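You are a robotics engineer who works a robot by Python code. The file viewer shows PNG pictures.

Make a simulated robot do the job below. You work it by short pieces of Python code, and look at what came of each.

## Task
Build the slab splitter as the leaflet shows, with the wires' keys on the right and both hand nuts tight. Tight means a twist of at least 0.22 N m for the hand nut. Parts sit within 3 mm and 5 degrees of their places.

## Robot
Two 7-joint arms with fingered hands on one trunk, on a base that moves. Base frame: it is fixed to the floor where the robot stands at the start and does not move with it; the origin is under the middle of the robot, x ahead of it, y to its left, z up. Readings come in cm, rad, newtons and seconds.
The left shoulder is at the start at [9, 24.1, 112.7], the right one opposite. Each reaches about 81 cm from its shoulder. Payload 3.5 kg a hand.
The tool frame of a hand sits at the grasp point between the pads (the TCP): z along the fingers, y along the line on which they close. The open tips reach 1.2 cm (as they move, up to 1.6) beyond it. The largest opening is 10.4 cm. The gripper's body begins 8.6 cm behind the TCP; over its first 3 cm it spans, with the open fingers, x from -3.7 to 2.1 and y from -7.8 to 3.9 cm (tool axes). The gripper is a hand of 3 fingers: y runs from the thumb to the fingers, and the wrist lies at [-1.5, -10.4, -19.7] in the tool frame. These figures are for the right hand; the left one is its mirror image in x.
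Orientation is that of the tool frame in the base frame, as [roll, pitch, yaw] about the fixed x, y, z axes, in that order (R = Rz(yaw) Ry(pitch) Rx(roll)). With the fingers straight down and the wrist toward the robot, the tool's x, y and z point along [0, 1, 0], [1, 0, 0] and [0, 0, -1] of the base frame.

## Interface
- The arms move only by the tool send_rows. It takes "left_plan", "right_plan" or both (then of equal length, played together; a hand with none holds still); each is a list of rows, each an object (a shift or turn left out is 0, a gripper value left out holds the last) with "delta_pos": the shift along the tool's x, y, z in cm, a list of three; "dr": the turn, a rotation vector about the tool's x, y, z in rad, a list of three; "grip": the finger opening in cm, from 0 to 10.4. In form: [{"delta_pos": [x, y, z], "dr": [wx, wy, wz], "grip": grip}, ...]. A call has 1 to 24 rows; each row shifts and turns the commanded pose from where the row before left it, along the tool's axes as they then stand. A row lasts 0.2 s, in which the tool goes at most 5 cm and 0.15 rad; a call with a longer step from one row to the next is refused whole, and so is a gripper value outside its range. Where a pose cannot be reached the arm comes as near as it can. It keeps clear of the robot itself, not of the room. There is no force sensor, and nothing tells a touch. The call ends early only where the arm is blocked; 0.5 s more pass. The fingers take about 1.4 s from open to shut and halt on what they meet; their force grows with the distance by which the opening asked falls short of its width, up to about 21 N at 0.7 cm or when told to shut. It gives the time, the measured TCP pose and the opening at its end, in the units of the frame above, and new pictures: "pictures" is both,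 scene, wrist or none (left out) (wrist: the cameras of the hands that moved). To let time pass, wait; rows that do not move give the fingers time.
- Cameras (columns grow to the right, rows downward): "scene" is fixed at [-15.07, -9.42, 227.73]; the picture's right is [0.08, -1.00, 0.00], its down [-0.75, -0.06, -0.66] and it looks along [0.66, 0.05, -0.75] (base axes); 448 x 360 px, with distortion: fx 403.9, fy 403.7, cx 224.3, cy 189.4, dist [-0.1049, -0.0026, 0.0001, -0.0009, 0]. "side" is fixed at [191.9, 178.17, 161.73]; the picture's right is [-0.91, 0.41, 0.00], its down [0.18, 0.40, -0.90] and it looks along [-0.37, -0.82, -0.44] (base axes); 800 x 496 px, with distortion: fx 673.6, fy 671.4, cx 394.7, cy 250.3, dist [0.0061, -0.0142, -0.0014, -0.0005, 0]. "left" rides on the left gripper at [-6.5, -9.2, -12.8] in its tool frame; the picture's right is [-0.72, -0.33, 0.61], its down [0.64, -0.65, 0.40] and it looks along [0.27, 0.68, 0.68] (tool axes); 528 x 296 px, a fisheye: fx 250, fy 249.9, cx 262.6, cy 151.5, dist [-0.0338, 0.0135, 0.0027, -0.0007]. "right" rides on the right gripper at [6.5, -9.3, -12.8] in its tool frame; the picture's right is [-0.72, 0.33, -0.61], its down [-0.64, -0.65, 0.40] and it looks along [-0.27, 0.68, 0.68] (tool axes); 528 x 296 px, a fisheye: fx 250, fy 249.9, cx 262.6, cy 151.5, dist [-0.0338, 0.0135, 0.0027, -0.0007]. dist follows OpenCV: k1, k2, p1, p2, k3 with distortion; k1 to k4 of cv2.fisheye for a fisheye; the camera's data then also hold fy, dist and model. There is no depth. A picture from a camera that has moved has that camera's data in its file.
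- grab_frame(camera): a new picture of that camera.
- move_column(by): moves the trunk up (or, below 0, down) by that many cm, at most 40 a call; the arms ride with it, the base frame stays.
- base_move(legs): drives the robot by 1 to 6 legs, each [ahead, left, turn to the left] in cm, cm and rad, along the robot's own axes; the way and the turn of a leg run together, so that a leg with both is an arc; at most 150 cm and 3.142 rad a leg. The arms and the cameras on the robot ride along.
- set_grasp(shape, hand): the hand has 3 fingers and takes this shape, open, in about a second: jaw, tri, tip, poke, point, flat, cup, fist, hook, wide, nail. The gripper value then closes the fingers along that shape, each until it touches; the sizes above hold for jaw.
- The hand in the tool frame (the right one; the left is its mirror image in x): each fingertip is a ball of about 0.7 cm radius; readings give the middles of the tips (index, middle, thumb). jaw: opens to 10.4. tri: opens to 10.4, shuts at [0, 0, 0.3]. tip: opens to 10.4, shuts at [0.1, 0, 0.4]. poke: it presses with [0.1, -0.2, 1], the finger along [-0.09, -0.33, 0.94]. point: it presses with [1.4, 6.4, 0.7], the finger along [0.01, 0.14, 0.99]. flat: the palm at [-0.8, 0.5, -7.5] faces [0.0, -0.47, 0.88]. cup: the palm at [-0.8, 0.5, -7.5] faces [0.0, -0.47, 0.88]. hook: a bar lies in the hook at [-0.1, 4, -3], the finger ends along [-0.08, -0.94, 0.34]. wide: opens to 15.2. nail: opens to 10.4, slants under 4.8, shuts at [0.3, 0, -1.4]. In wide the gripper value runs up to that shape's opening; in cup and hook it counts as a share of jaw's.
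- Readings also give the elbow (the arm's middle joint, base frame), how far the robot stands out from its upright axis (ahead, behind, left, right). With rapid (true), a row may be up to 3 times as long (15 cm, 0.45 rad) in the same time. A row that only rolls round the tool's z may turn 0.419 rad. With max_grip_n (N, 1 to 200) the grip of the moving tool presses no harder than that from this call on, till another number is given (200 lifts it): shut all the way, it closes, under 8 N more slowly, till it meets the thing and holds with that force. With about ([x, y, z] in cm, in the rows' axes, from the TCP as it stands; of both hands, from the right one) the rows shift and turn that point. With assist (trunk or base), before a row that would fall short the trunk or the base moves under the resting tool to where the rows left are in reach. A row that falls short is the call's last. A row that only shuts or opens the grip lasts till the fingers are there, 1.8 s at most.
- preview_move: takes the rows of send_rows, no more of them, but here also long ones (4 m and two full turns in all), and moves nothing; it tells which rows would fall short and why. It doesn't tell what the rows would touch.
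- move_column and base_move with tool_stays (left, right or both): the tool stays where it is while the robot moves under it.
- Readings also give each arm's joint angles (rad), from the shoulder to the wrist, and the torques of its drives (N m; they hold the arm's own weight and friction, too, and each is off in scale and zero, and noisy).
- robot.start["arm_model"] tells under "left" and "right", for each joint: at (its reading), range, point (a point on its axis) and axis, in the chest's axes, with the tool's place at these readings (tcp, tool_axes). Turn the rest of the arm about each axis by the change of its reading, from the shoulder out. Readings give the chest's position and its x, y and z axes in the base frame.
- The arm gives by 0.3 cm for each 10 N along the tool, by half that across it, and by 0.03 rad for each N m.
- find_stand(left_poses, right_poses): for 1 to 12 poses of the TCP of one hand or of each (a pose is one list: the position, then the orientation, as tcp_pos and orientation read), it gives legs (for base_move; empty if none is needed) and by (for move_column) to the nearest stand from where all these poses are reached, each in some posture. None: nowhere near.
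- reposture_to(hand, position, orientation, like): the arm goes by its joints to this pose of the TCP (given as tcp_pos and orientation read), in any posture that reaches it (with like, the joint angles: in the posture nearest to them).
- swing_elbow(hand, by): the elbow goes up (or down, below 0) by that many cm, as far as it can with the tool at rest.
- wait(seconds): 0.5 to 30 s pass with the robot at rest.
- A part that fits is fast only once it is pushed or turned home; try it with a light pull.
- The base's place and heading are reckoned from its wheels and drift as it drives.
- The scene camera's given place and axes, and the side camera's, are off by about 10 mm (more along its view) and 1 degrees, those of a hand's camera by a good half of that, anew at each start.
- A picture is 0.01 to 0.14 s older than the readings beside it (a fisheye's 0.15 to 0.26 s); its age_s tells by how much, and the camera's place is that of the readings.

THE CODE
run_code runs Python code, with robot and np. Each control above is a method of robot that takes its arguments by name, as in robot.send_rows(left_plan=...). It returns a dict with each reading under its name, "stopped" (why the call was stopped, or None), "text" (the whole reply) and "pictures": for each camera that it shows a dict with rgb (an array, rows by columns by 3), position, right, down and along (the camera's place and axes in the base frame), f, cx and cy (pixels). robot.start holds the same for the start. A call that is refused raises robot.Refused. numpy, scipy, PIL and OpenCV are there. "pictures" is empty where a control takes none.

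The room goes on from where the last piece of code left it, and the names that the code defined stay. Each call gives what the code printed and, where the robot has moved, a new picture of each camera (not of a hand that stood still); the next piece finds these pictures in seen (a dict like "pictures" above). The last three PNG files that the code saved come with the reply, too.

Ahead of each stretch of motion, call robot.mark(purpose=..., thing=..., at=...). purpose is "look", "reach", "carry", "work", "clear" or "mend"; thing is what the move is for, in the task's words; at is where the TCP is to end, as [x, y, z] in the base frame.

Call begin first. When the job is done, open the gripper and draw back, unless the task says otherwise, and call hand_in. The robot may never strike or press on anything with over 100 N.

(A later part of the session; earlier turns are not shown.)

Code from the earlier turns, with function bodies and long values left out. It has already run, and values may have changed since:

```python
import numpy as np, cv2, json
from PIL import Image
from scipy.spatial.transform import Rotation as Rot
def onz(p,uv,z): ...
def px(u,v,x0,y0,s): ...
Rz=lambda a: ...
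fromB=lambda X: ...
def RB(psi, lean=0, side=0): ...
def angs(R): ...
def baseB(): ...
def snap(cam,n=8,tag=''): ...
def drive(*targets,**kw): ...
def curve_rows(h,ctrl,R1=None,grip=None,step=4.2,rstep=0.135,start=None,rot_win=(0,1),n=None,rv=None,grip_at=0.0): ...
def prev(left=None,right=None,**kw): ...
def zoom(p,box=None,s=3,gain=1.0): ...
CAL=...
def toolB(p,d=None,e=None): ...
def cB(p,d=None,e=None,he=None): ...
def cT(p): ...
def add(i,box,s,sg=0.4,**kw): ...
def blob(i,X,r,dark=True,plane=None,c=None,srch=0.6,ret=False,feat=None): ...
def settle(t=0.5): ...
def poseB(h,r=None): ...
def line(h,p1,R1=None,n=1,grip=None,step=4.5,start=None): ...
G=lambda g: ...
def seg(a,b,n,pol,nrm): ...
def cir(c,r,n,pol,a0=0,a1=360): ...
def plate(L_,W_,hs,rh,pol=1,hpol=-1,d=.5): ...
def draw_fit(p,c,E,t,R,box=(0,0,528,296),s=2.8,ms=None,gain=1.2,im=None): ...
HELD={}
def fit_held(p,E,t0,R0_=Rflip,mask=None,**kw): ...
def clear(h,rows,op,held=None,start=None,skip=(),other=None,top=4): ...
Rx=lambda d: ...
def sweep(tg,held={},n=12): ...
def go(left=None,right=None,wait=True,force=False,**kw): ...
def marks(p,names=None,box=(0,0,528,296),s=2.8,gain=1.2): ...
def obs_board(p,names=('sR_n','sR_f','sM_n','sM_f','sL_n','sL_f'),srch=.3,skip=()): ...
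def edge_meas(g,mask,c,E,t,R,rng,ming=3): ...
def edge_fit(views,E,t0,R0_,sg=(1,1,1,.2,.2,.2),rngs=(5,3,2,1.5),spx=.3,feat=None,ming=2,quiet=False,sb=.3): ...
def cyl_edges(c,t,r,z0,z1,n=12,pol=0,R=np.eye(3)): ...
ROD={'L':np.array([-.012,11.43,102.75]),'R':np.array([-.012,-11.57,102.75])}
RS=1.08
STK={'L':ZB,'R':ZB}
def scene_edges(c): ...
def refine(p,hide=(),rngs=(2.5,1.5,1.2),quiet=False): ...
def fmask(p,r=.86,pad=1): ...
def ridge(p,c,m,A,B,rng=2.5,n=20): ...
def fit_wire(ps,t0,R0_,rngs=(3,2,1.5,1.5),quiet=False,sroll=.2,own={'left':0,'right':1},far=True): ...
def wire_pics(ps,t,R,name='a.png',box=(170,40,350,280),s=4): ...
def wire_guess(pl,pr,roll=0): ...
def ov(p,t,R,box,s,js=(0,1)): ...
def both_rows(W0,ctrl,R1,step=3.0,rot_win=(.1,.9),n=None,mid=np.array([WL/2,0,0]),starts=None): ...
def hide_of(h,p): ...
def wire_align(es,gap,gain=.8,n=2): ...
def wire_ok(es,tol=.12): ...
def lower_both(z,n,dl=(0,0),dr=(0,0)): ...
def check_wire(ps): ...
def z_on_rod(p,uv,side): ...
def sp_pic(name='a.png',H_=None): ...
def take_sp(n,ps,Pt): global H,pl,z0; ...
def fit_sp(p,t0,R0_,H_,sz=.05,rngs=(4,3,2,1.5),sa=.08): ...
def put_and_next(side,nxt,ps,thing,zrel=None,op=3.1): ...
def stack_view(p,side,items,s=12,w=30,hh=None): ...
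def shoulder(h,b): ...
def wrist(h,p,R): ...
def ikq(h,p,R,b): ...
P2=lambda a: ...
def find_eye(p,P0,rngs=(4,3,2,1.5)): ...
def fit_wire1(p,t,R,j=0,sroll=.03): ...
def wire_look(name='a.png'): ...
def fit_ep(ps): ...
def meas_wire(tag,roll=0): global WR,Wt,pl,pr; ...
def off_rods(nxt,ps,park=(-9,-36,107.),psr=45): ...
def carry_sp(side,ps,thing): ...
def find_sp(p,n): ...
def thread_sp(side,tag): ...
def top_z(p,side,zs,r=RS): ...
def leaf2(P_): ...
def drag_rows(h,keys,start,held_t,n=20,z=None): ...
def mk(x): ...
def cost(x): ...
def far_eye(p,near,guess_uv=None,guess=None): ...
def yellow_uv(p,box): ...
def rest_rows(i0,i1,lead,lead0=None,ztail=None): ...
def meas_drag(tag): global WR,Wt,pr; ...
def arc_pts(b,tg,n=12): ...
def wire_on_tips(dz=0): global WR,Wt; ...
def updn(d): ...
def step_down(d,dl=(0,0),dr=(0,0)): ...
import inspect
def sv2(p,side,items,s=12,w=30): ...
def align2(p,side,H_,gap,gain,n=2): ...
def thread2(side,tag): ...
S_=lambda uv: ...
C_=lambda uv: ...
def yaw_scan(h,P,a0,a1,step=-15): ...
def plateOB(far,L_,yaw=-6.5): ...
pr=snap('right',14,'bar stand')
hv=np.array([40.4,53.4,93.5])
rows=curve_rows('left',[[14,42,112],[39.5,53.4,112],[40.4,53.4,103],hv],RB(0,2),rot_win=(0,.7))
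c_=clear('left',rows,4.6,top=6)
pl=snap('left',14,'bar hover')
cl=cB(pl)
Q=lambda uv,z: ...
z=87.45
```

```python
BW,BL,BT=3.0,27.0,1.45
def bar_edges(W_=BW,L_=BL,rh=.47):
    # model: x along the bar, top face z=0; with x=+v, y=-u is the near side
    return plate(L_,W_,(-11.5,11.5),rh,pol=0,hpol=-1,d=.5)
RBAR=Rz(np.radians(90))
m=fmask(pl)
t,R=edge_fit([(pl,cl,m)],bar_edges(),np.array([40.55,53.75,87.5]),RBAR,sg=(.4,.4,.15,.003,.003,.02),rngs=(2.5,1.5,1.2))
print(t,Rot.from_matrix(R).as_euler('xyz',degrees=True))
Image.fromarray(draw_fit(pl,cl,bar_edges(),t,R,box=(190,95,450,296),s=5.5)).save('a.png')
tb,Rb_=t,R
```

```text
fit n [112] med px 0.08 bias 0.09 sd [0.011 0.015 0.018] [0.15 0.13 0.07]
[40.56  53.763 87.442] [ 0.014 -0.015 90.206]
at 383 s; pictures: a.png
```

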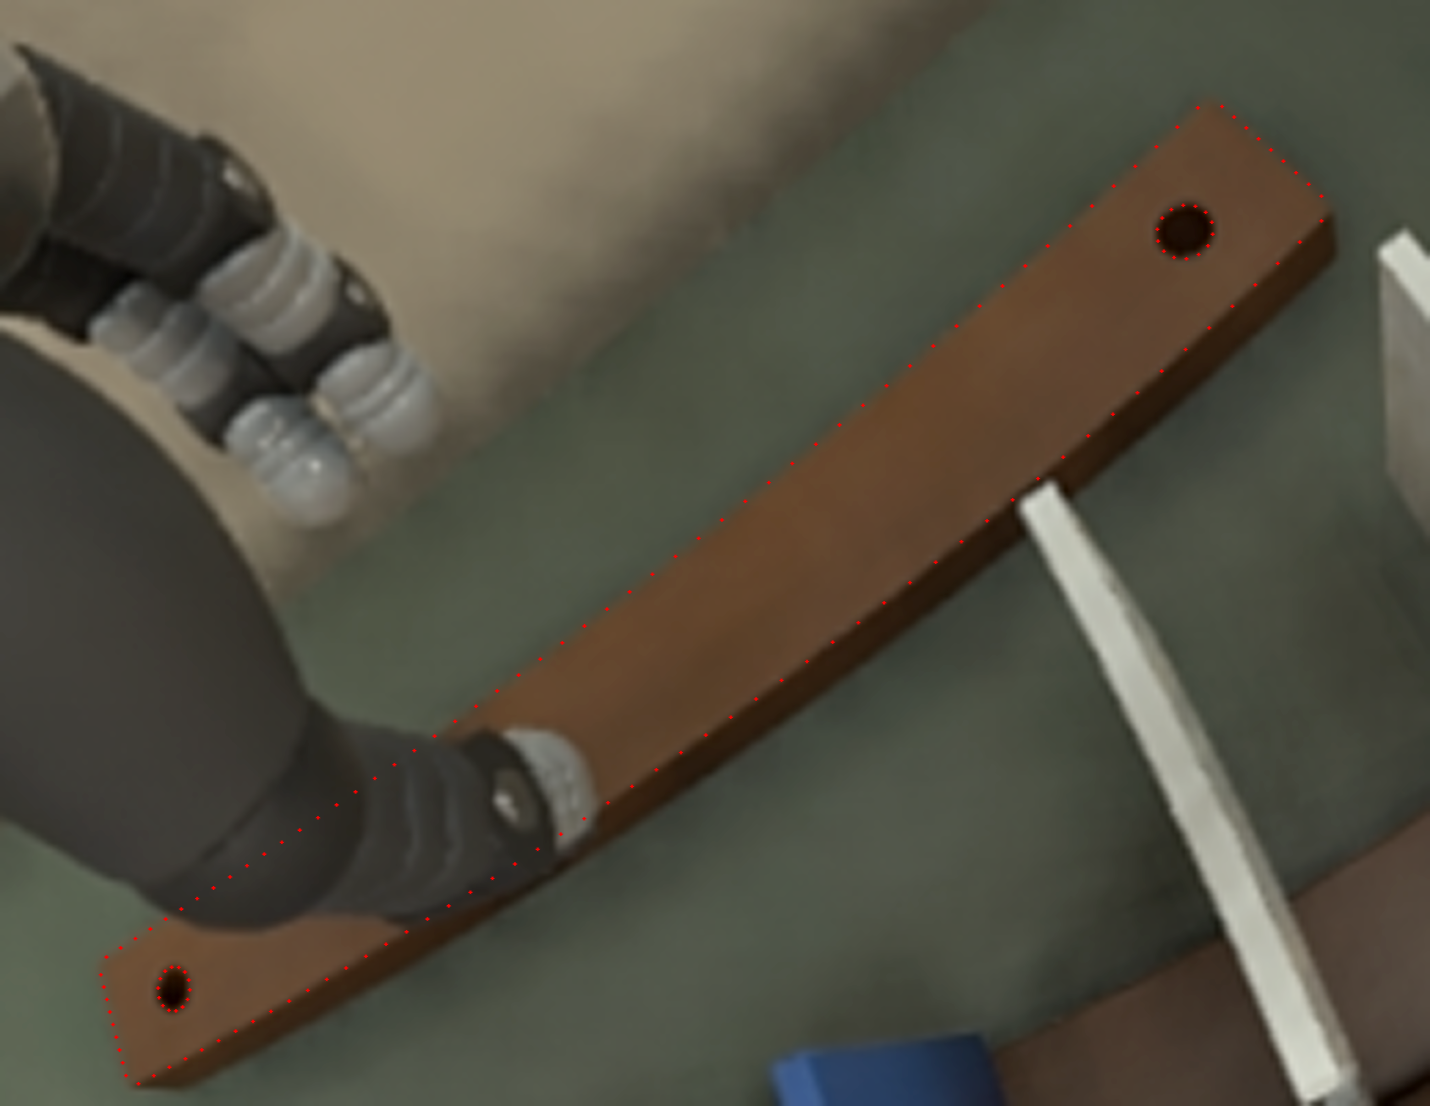

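```python
print('wall',Q((760,480),86.05),Q((1000,285),86.05),'whiteA',Q((1060,518),94),'whiteB',Q((1242,388),94),'blueC',Q((930,810),94))
Rg=RB(0.2,1.5); g=np.array([tb[0]+.05,tb[1]-.05,87.3])
rows=curve_rows('left',[g+[0,0,3],g],Rg,step=1.7); print(len(rows),clear('left',rows,4.6))
go(rows)
p,R=poseB('left'); assert abs(p[2]-87.3)<.25 and np.linalg.norm(p[:2]-g[:2])<.35
go(G(0),max_grip_n=200)
pl=snap('left',14,'bar held'); P_,R_=toolB(pl)
HELD['left']=fit_held(pl,bar_edges(),R_.T@(tb-P_),R_.T@Rb_,mask=fmask(pl),sg=(.3,.3,.15,.03,.03,.03),rngs=(4,2.5,1.5,1.2))
Image.fromarray(draw_fit(pl,cT(pl),bar_edges(),*HELD['left'],s=2.8)).save('a.png')
t,R=HELD['left']; print(P_+R_@t,Rot.from_matrix(R_@R).as_euler('xyz',degrees=True))
```

```text
wall [48.884 55.22  86.05 ] [48.4   42.757 86.05 ] whiteA [36.014 46.718 94.   ] whiteB [35.45  42.276 94.   ] blueC [32.621 51.726 94.   ]
4 [('table', (0.02, 3, 2)), ('wall', (1.54, 3, 5)), ('rack', (2.33, 3, 12)), ('blueC', (2.41, 2, 13))]
left [40.794 53.723 87.308] [0.3  1.82 0.11] open 4.57 elb [  6.  65. 117.] t 384.5
left [40.794 53.709 87.319] [0.25 1.84 0.15] open 2.24 elb [  6.  65. 117.] t 386.6
fit n [114] med px 0.08 bias 0.11 sd [0.02  0.012 0.016] [0.21 0.12 0.09]
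left in hand [ 0.142 -0.07  -0.172] [ 1.97 -0.24 -0.45]
[40.728 53.855 87.483] [ 0.173  0.099 90.713]
at 387 s; pictures: scene, left, side, a.png
```

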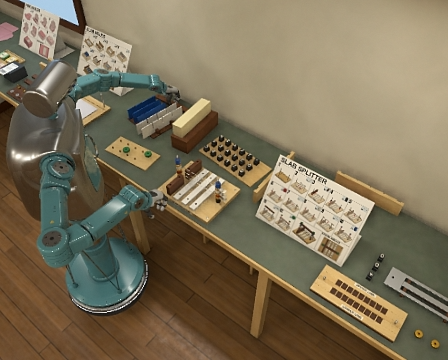

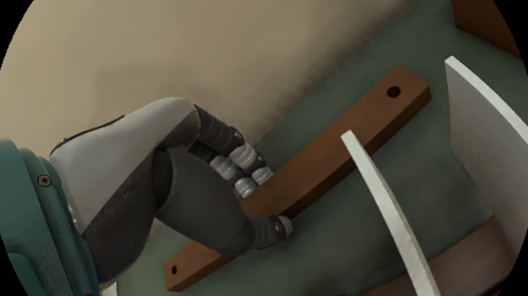

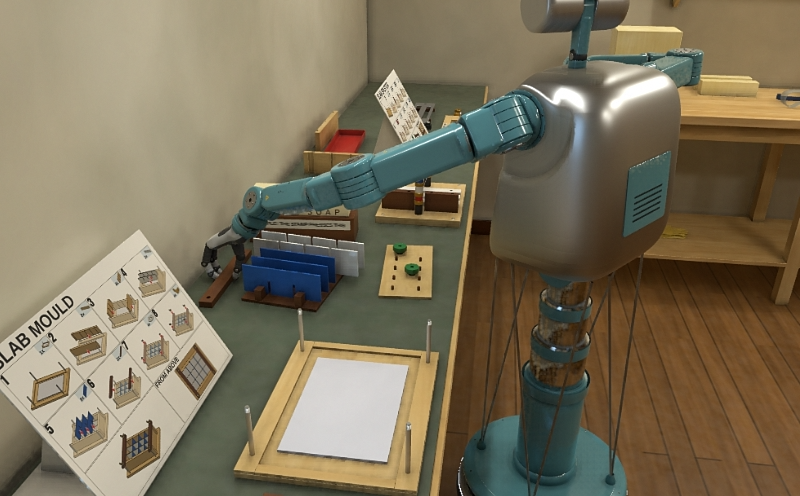

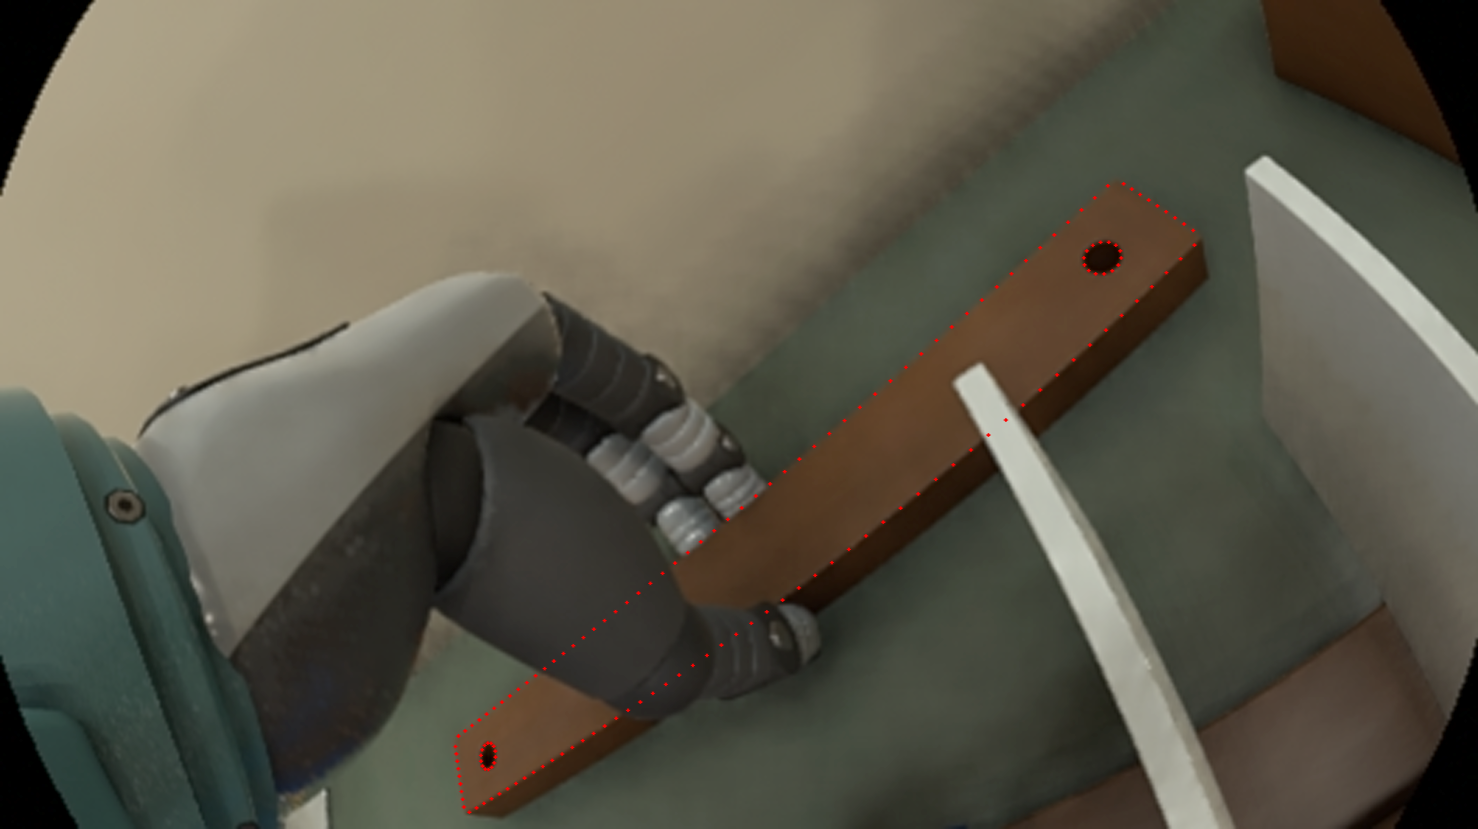

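```python
BARP=np.array([[x,y,z,.05] for x in np.linspace(-13.5,13.5,13) for y in(-1.5,1.5) for z in(0,-1.4)])
b=baseB(); TG=(-44.6,-8.5,0); relp=np.array([0-TG[0],0-TG[1],0]); goal=np.array([b[0],b[1],108.])+Rz(np.radians(b[2]))@relp; Rg=RB(b[2],1.5)
p,R=poseB('left'); p1=p+[-.1,0,4]
r1=line('left',p1,n=2)
r2=curve_rows('left',[p1+[0,0,16],[32,54,112],[10,38,109],goal],Rg,start=(p1,R),rot_win=(.3,1),step=4.0)
c_=clear('left',r2,2.3,held=(BARP,HELD['left']),start=(p1,R),top=6); print(goal,len(r2),c_); print(prev(r1+r2))
assert c_[0][1][0]>1.5
robot.mark(purpose='carry',thing='top bar',at=list(fromB(np.array([0,0,101.55]))))
go(r1+r2)
pl=snap('left',14,'bar out')
HELD['left']=fit_held(pl,bar_edges(),*HELD['left'],mask=fmask(pl),sg=(.3,.3,.15,.05,.05,.03),rngs=(5,3,1.5,1.2))
Image.fromarray(draw_fit(pl,cT(pl),bar_edges(),*HELD['left'],s=2.8)).save('a.png')
print(arc_pts(baseB(),TG)); sweep(TG,held={'left':(BARP,HELD['left'])})
```

```text
[  0.481  19.669 108.   ] 17 [('wall', (2.23, 0, 5)), ('whiteA', (2.3, 1, 37)), ('whiteB', (2.8, 1, 29)), ('blueB', (3.62, 0, 12)), ('blueC', (3.79, 0, 12)), ('blueA', (4.25, 1, 61))]
every row is in reach
left fingertips at the last pose, as now bent (base frame): [[115.0, 29.0, 107.8], [116.6, 29.6, 107.8], [114.0, 32.8, 107.8]]
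left [  0.78   19.508 108.305] [-37.43   1.65  -0.39] open 2.2 elb [  8.  50. 122.] t 391.4
fit n [110] med px 0.07 bias 0.06 sd [0.02  0.013 0.017] [0.23 0.13 0.1 ]
left in hand [ 0.078 -0.043 -0.143] [ 1.97 -0.55 -0.79]
[[-41.6, 36.4], [-43.0, 32.5], [-44.2, 28.5], [-45.1, 24.5], [-45.8, 20.4], [-46.3, 16.3], [-46.6, 12.1], [-46.7, 8.0], [-46.5, 3.8], [-46.1, -0.3], [-45.5, -4.4], [-44.6, -8.5]]
left ends [  0.3   0.  108.3] [ 0.  2. -0.] [('rodL', (4.19, 11, 69)), ('rodR', (4.46, 10, 23)), ('stackL', (6.41, 11, 67))]
right ends [ -8.7 -39.5 107.2] [45.  0. -0.] [('leaflet', (6.35, 11, 17)), ('leafsup', (18.4, 11, 4)), ('table', (19.97, 7, 1))]
at 391 s; pictures: scene, left, side, a.png
```

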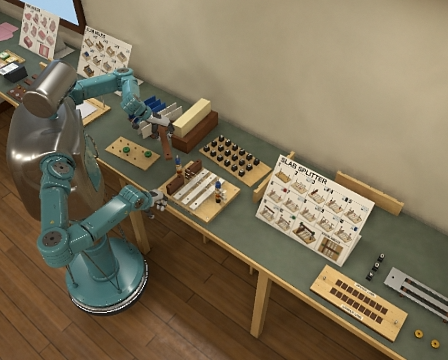

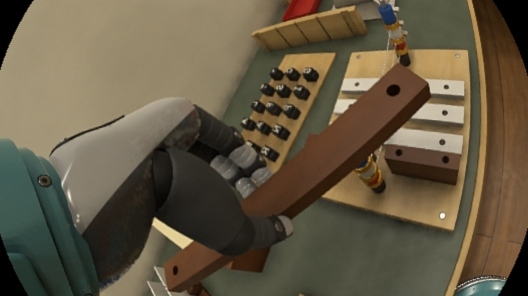

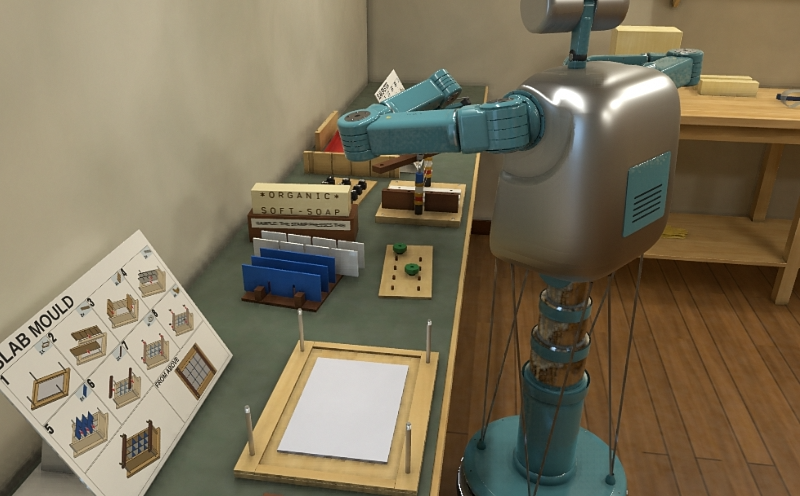

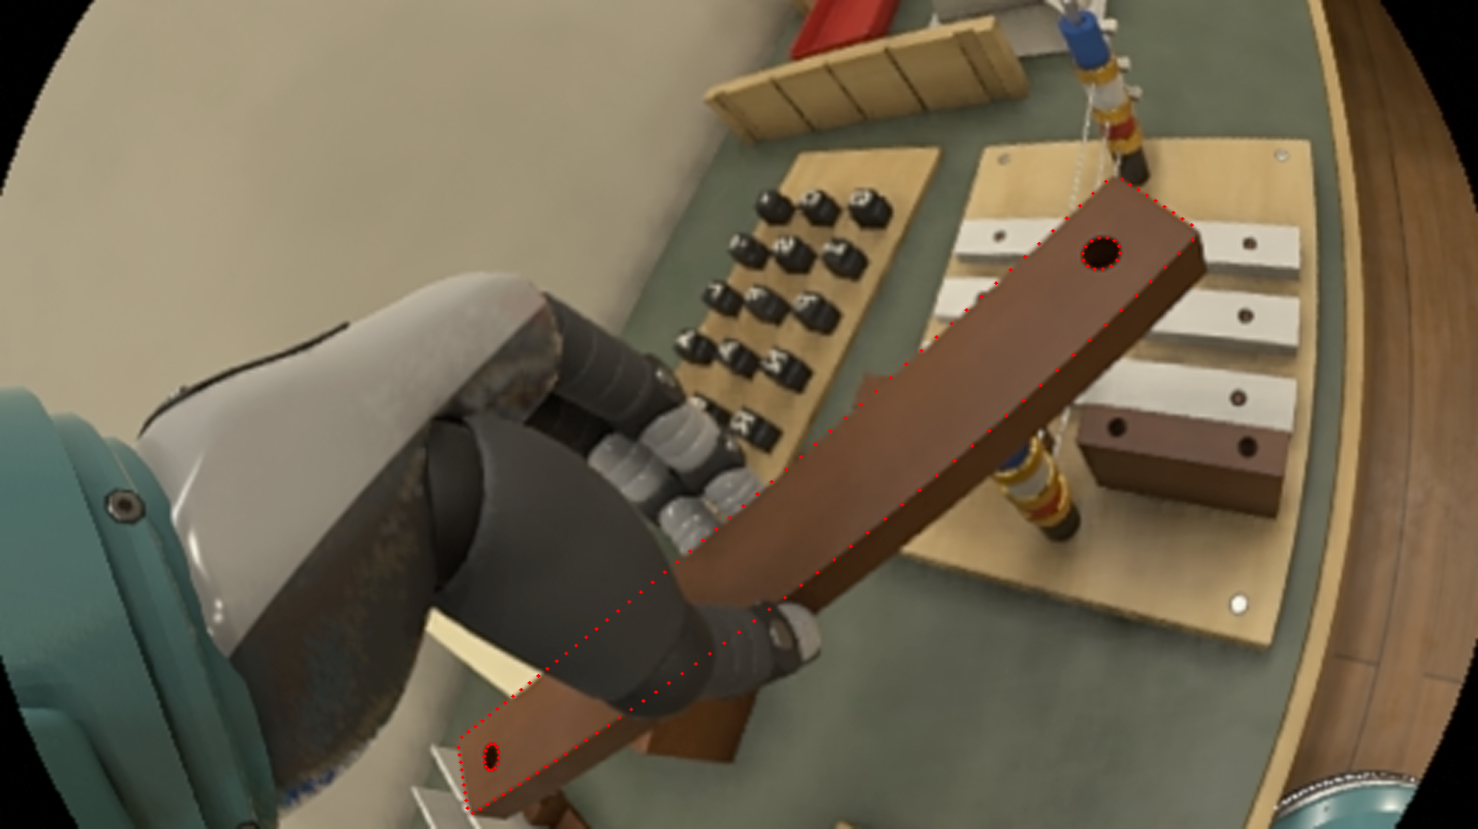

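```python
r=drive(TG); print(r['stopped'],baseB()); settle()
pl=snap('left',14,'bar back'); pr=snap('right',14,'bar back')
names=['sR_n','sR_f','sM_n','sM_f','sL_n','sL_f','screwFR','screwFL','screwBR']
Image.fromarray(marks(pl,names)).save('a.png'); Image.fromarray(marks(pr,names)).save('b.png')
```

```text
None [-44.689  -9.081  -1.466]
at 395 s; pictures: scene, right, left, side, a.png, b.png
```

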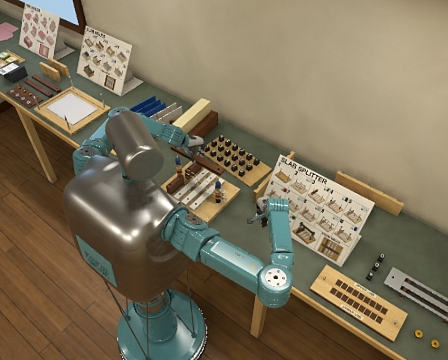

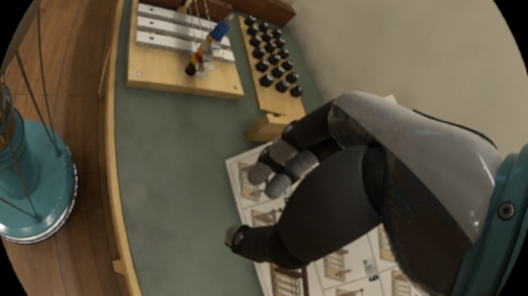

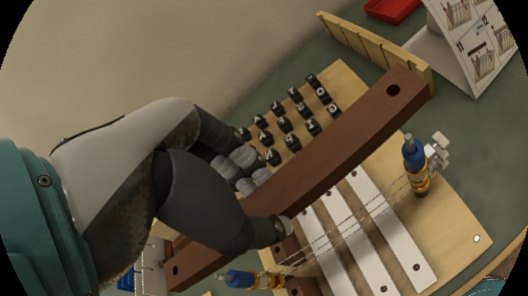

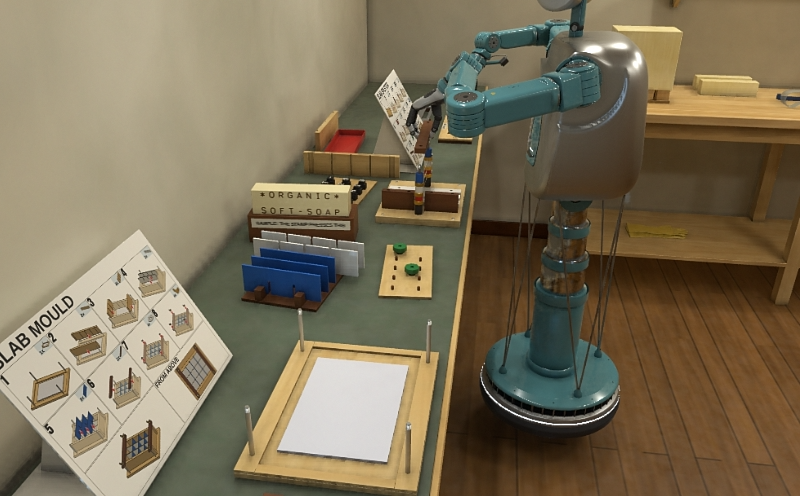

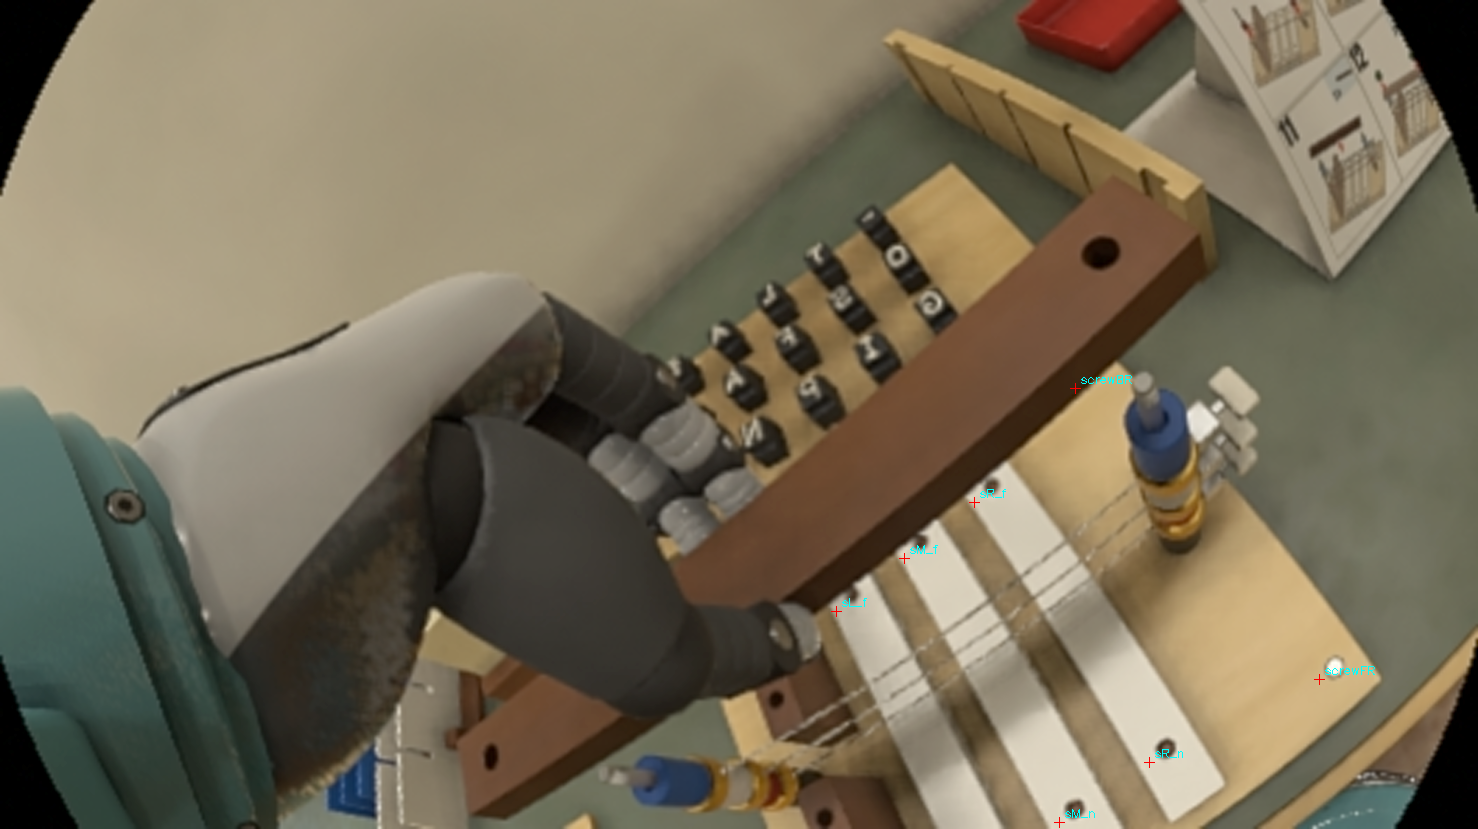

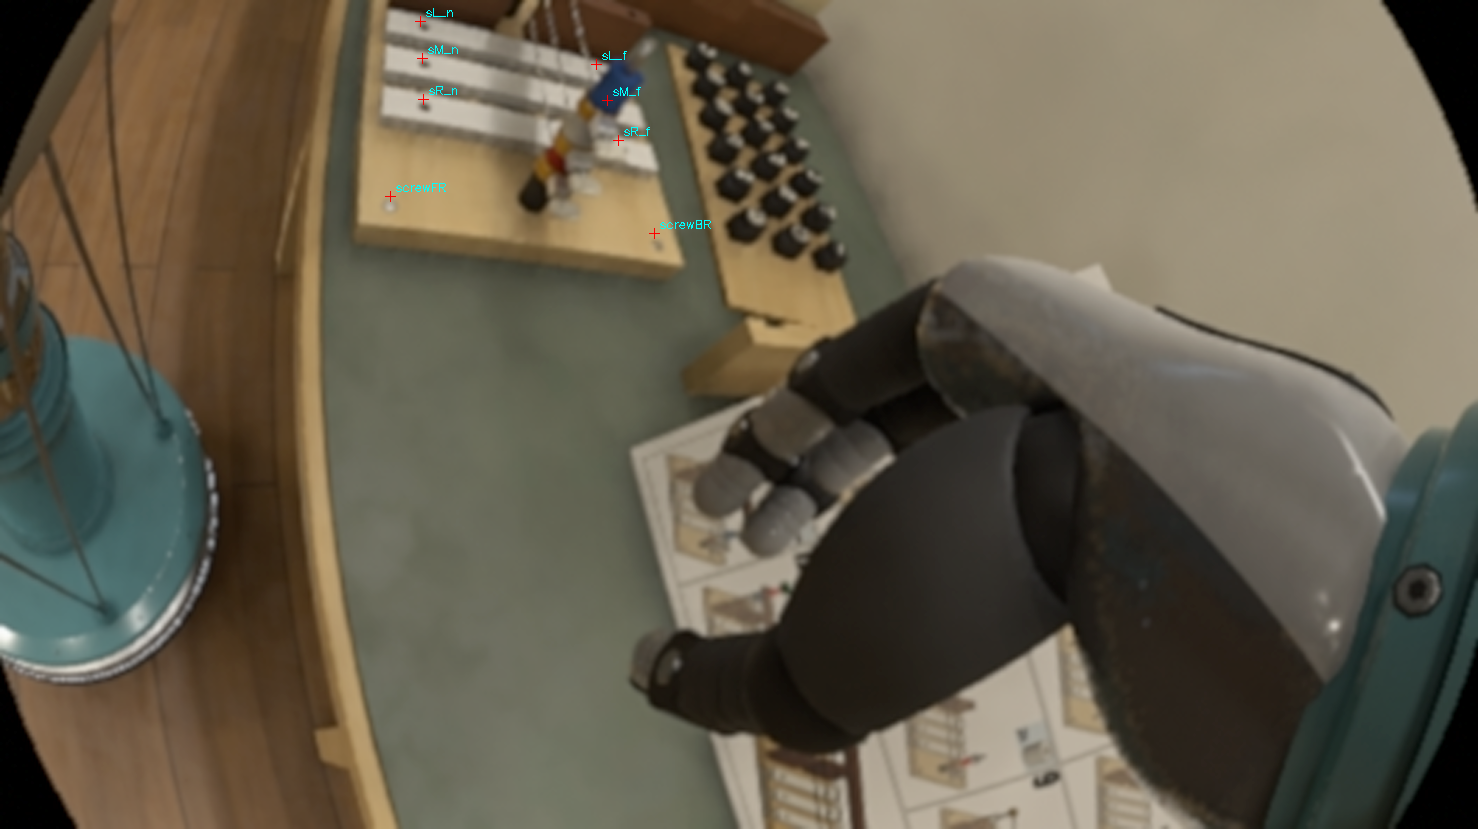

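```python
add(pl['id'],(0,0),2.8,.5,sR_f=(991,485),sR_n=(1165,747),sM_n=(1074,808),screwFR=(1334,666))
add(pr['id'],(0,0),2.8,.6,sL_n=(425,26),sM_n=(425,64),sR_n=(425,105),screwFR=(390,206),screwBR=(658,244))
fit_ep([pl,pr]); print(obs_board(pl,('sR_n','sM_n','screwFR'))); fit_ep([pl,pr]); X=CAL['X']; print(baseB())
```

```text
('ep', 11) [104.2483, 13.2791, -0.5405] sd [0.0492, 0.0531, 0.0036]
pic 228 left bar back 4 med 0.17 [ 0.     0.012 -0.004  0.    -0.    -0.   ] []
pic 229 right bar back 5 med 0.41 [-0.    -0.012 -0.016 -0.001  0.    -0.   ] []
['sR_n', 'screwFR']
('ep', 11) [104.2177, 13.2908, -0.5408] sd [0.043, 0.0504, 0.0033]
pic 228 left bar back 4 med 0.19 [ 0.006  0.012 -0.007  0.    -0.    -0.   ] []
pic 229 right bar back 5 med 0.43 [-0.006 -0.012 -0.018 -0.001  0.     0.   ] []
[-44.706  -8.975  -0.358]
at 395 s; pictures: none, as the robot has not moved
```

```python
STK['L']=STK['R']=100.3
_scene0=scene_edges
BLUE={'L':np.r_[ROD['L'][:2],100.3],'R':np.r_[ROD['R'][:2],100.3]}
def stack_edges(c,top=True):
    E=[]
    for s in'LR':
        t=np.array([*BLUE[s][:2],0]); E+=[(p+t,n,0,tg) for p,n,pol,tg in cyl_edges(c,t,RS,98.3,100.1,6)]
        d=c['position']-t; a0=np.degrees(np.arctan2(d[1],d[0])); E+=[(p,n,0) for p,n,pol in cir([t[0],t[1],97.66],RS,8,0,a0-60,a0+70)]
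        t=np.array([*ROD[s][:2],0]); E+=[(p+t,n,0,tg) for p,n,pol,tg in cyl_edges(c,t,RS,88.5,90.2,4)]
    return E
def bar_hull(p):
    P_,R_=toolB(p); t,R=HELD['left']; return [P_+(t+np.array([[x+dx,y,z] for dx in(0,1.5) for y in(-1.55,1.55) for z in(.05,-1.45)])@R.T)@R_.T for x in np.arange(-13.5,13.4,1.5)]
def meas_bar(tag,p=None):
    global pl
    pl=p or snap('left',16,tag)
    HELD['left']=fit_held(pl,bar_edges(),*HELD['left'],mask=fmask(pl),sg=(.2,.2,.1,.03,.03,.02),rngs=(3,1.5,1.2))
    o=refine(pl,bar_hull(pl)); P_,R_=toolB(pl); t,R=HELD['left']; es=[P_+R_@(t+R@[x,0,-1.4])-ROD[s] for s,x in(('L',11.5),('R',-11.5))]
    print('hole bottom - tip L',es[0],'R',es[1],'rpy',Rot.from_matrix(R_@R).as_euler('xyz',degrees=True)); meas_bar.o=o; return es
def bar_pic(name='a.png'):
    c=cB(pl); E=scene_edges(c)+cir(ROD['L'],.3,8,0)+cir(ROD['R'],.3,8,0); im=draw_fit(pl,c,E,np.zeros(3),np.eye(3),box=(150,50,500,296),s=4.4); im=draw_fit(pl,cT(pl),bar_edges(),*HELD['left'],box=(150,50,500,296),s=4.4,im=im); Image.fromarray(im).save(name)
scene_edges=lambda c:_scene0(c)+stack_edges(c)
es=meas_bar('bar back',pl); bar_pic()
```

```text
fit n [112] med px 0.09 bias 0.08 sd [0.02  0.013 0.017] [0.23 0.13 0.1 ]
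left in hand [ 0.083 -0.04  -0.151] [ 1.95 -0.52 -0.82]
 refine 228 n 163 med 0.22 [ 0.06   0.03   0.008 -0.     0.003  0.   ] sd [0.021 0.023 0.03 ]
hole bottom - tip L [-0.063 -0.163  3.937] R [ 0.303 -0.157  4.331] rpy [ 0.523  0.983 90.911]
at 395 s; pictures: a.png
```

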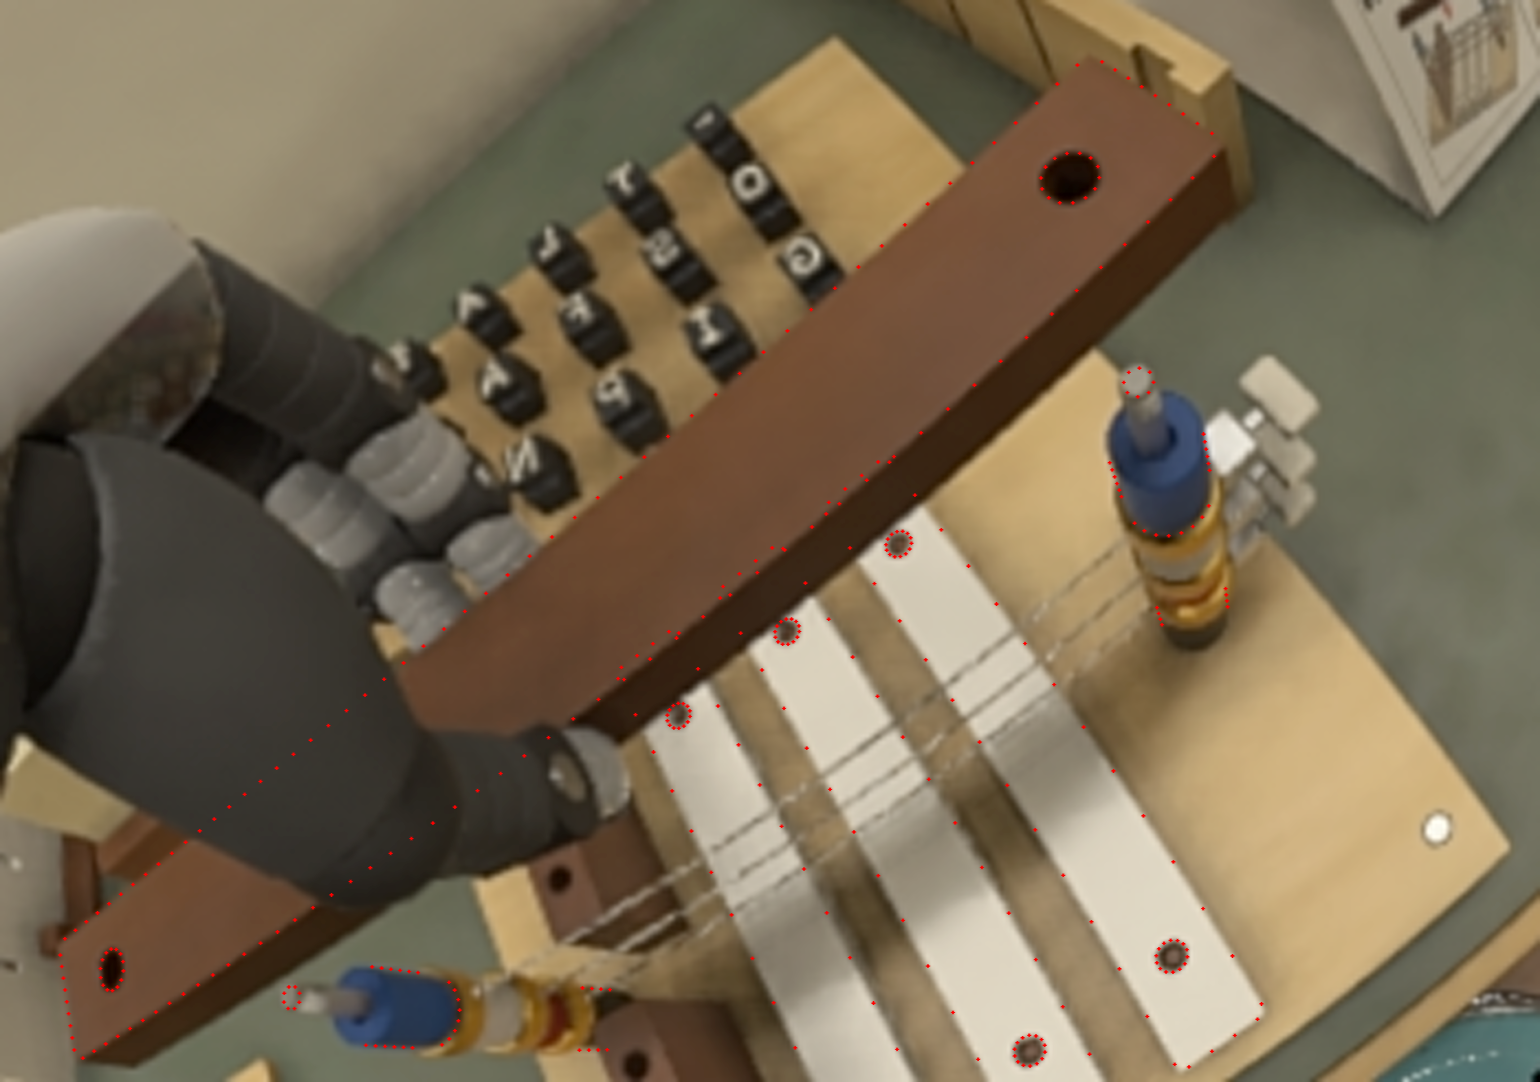

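```python
def stack_edges(c):
    E=[]
    for s in'LR':
        t=np.array([*BLUE[s][:2],0]); E+=[(p+t,n,0,tg) for p,n,pol,tg in cyl_edges(c,t,RS,98.3,100.1,6)]
        d=c['position']-t; a0=np.degrees(np.arctan2(d[1],d[0])); E+=[(p,n,0) for p,n,pol in cir([t[0],t[1],97.66],RS,8,0,a0-60,a0+70)]
    return E
es=meas_bar('bar back',pl)
MIDR=(ROD['L']+ROD['R'])/2
def bar_align(gap,gain=1.,n=2,gr=None,step=2.,bias=(0,0),tilt=0):
    P_,R_=toolB(pl); t,R=HELD['left']; b=P_+R_@(t+R@[0,0,-1.4]); Rw=R_@R
    rv=Rot.from_matrix(Rx(tilt)@RBAR@Rw.T).as_rotvec()*(gain if gr is None else gr); Qr=Rot.from_rotvec(rv).as_matrix()
    goal=MIDR+[*bias,gap]; goal[:2]=b[:2]+gain*(goal[:2]-b[:2])
    return line('left',goal+Qr@(P_-b),Qr@R_,n=n,start=(P_,R_),step=step)
go(bar_align(.55,gain=.9,gr=.9,n=3))
es=meas_bar('bar over'); bar_pic()
```

```text
fit n [112] med px 0.09 bias 0.08 sd [0.02  0.013 0.017] [0.23 0.13 0.1 ]
left in hand [ 0.083 -0.04  -0.152] [ 1.95 -0.53 -0.81]
 refine 228 n 153 med 0.20 [ 0.059  0.03   0.007 -0.     0.002  0.   ] sd [0.021 0.023 0.03 ]
hole bottom - tip L [-0.061 -0.163  3.935] R [ 0.3   -0.157  4.33 ] rpy [ 0.49   0.983 90.899]
left [ -0.007  -0.229 104.618] [-0.67  1.93  0.54] open 2.22 elb [-14.  29. 120.] t 396.4
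fit n [108] med px 0.07 bias 0.06 sd [0.02  0.014 0.018] [0.23 0.14 0.1 ]
left in hand [ 0.084 -0.051 -0.153] [ 1.92 -0.28 -1.21]
 refine 230 n 111 med 0.18 [ 0.012  0.    -0.014 -0.001  0.002 -0.001] sd [0.019 0.02  0.027]
hole bottom - tip L [-0.142 -0.043  0.626] R [ 0.06  -0.042  0.572] rpy [ 0.11  -0.135 90.503]
at 396 s; pictures: scene, left, side, a.png
```

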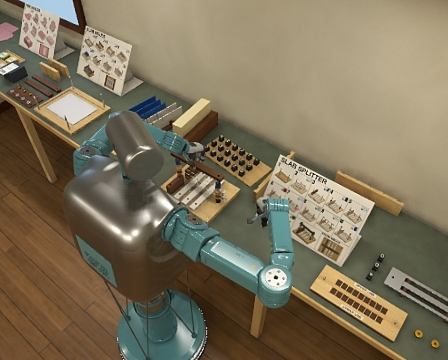

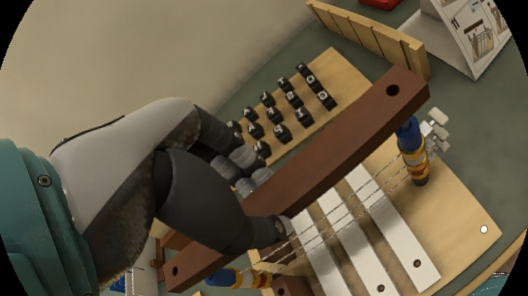

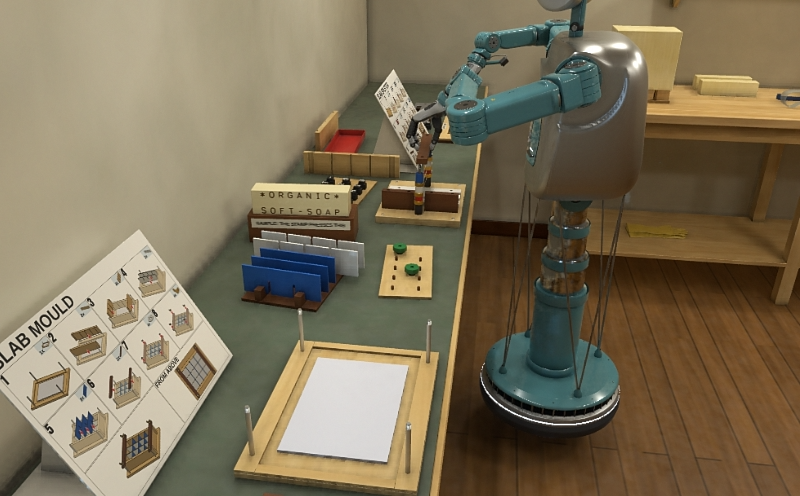

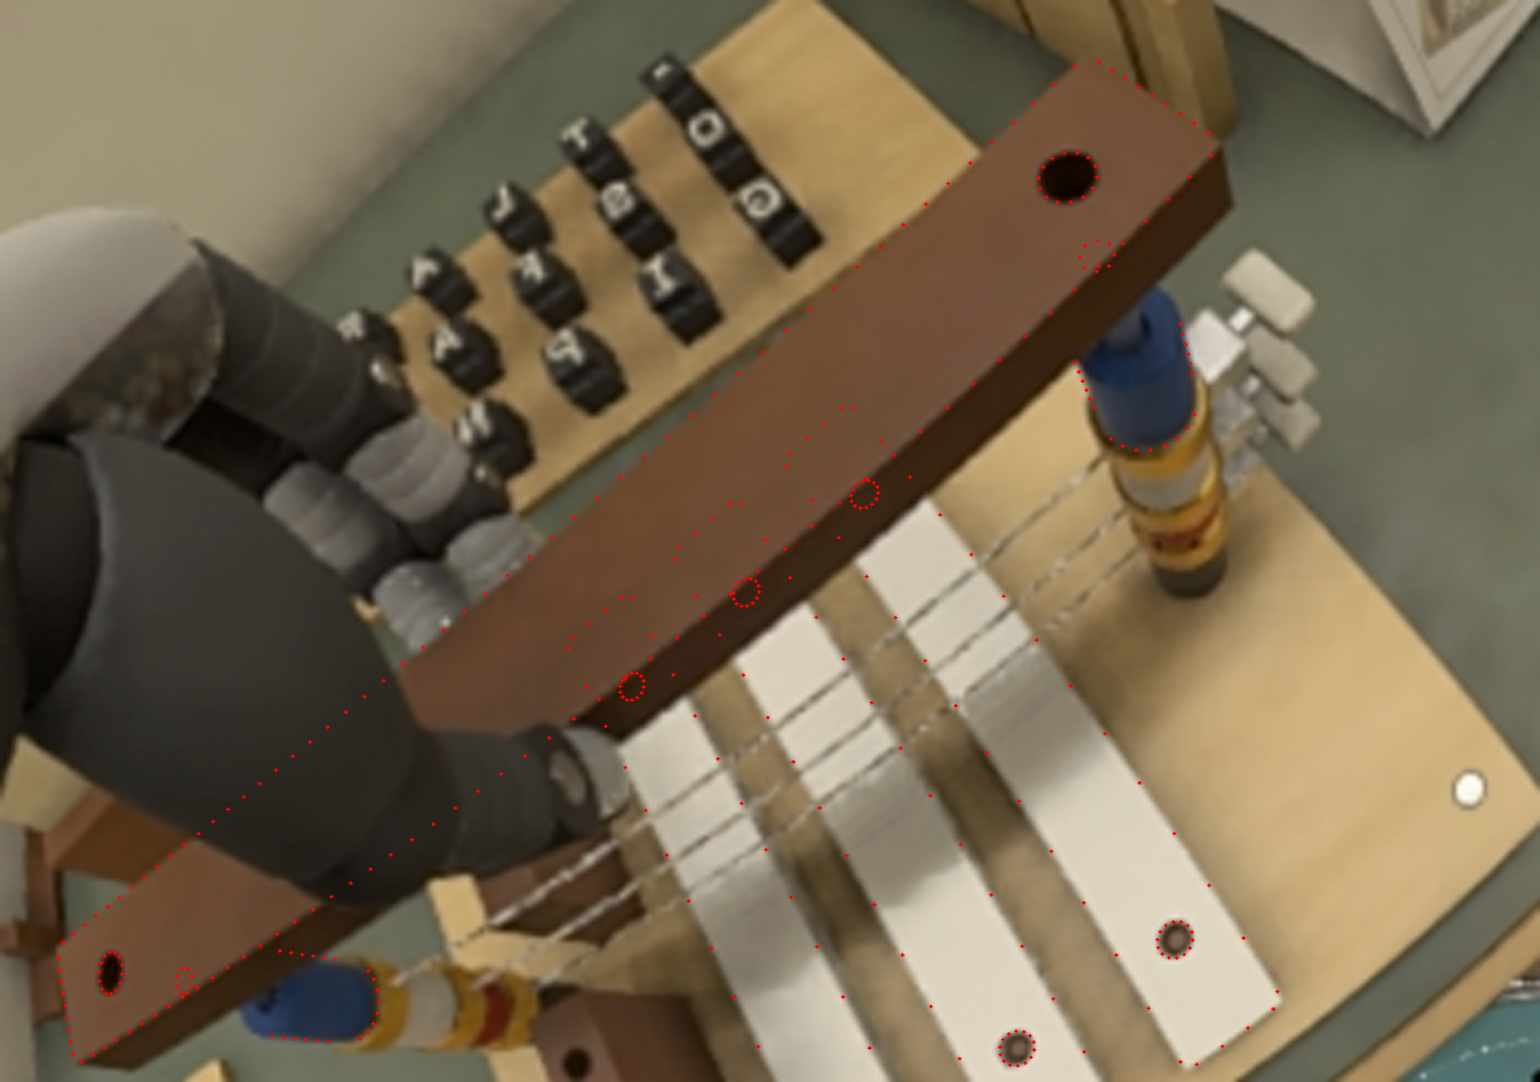

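```python
go(bar_align(.15,gain=.7,gr=.9,n=2,bias=(.02,.02)))
es=meas_bar('bar near'); bar_pic()
```

```text
left [  0.04   -0.112 104.205] [-1.14  1.92  0.5 ] open 2.23 elb [-14.  29. 120.] t 397.6
fit n [108] med px 0.09 bias 0.05 sd [0.022 0.016 0.021] [0.24 0.15 0.12]
left in hand [ 0.072 -0.078 -0.191] [ 1.82 -0.48 -3.38]
 refine 231 n 110 med 0.19 [ 0.067  0.038  0.031 -0.002  0.001 -0.   ] sd [0.018 0.018 0.029]
hole bottom - tip L [-0.414  0.003  0.229] R [0.478 0.021 0.288] rpy [-0.013  0.147 92.221]
at 398 s; pictures: scene, left, side, a.png
```

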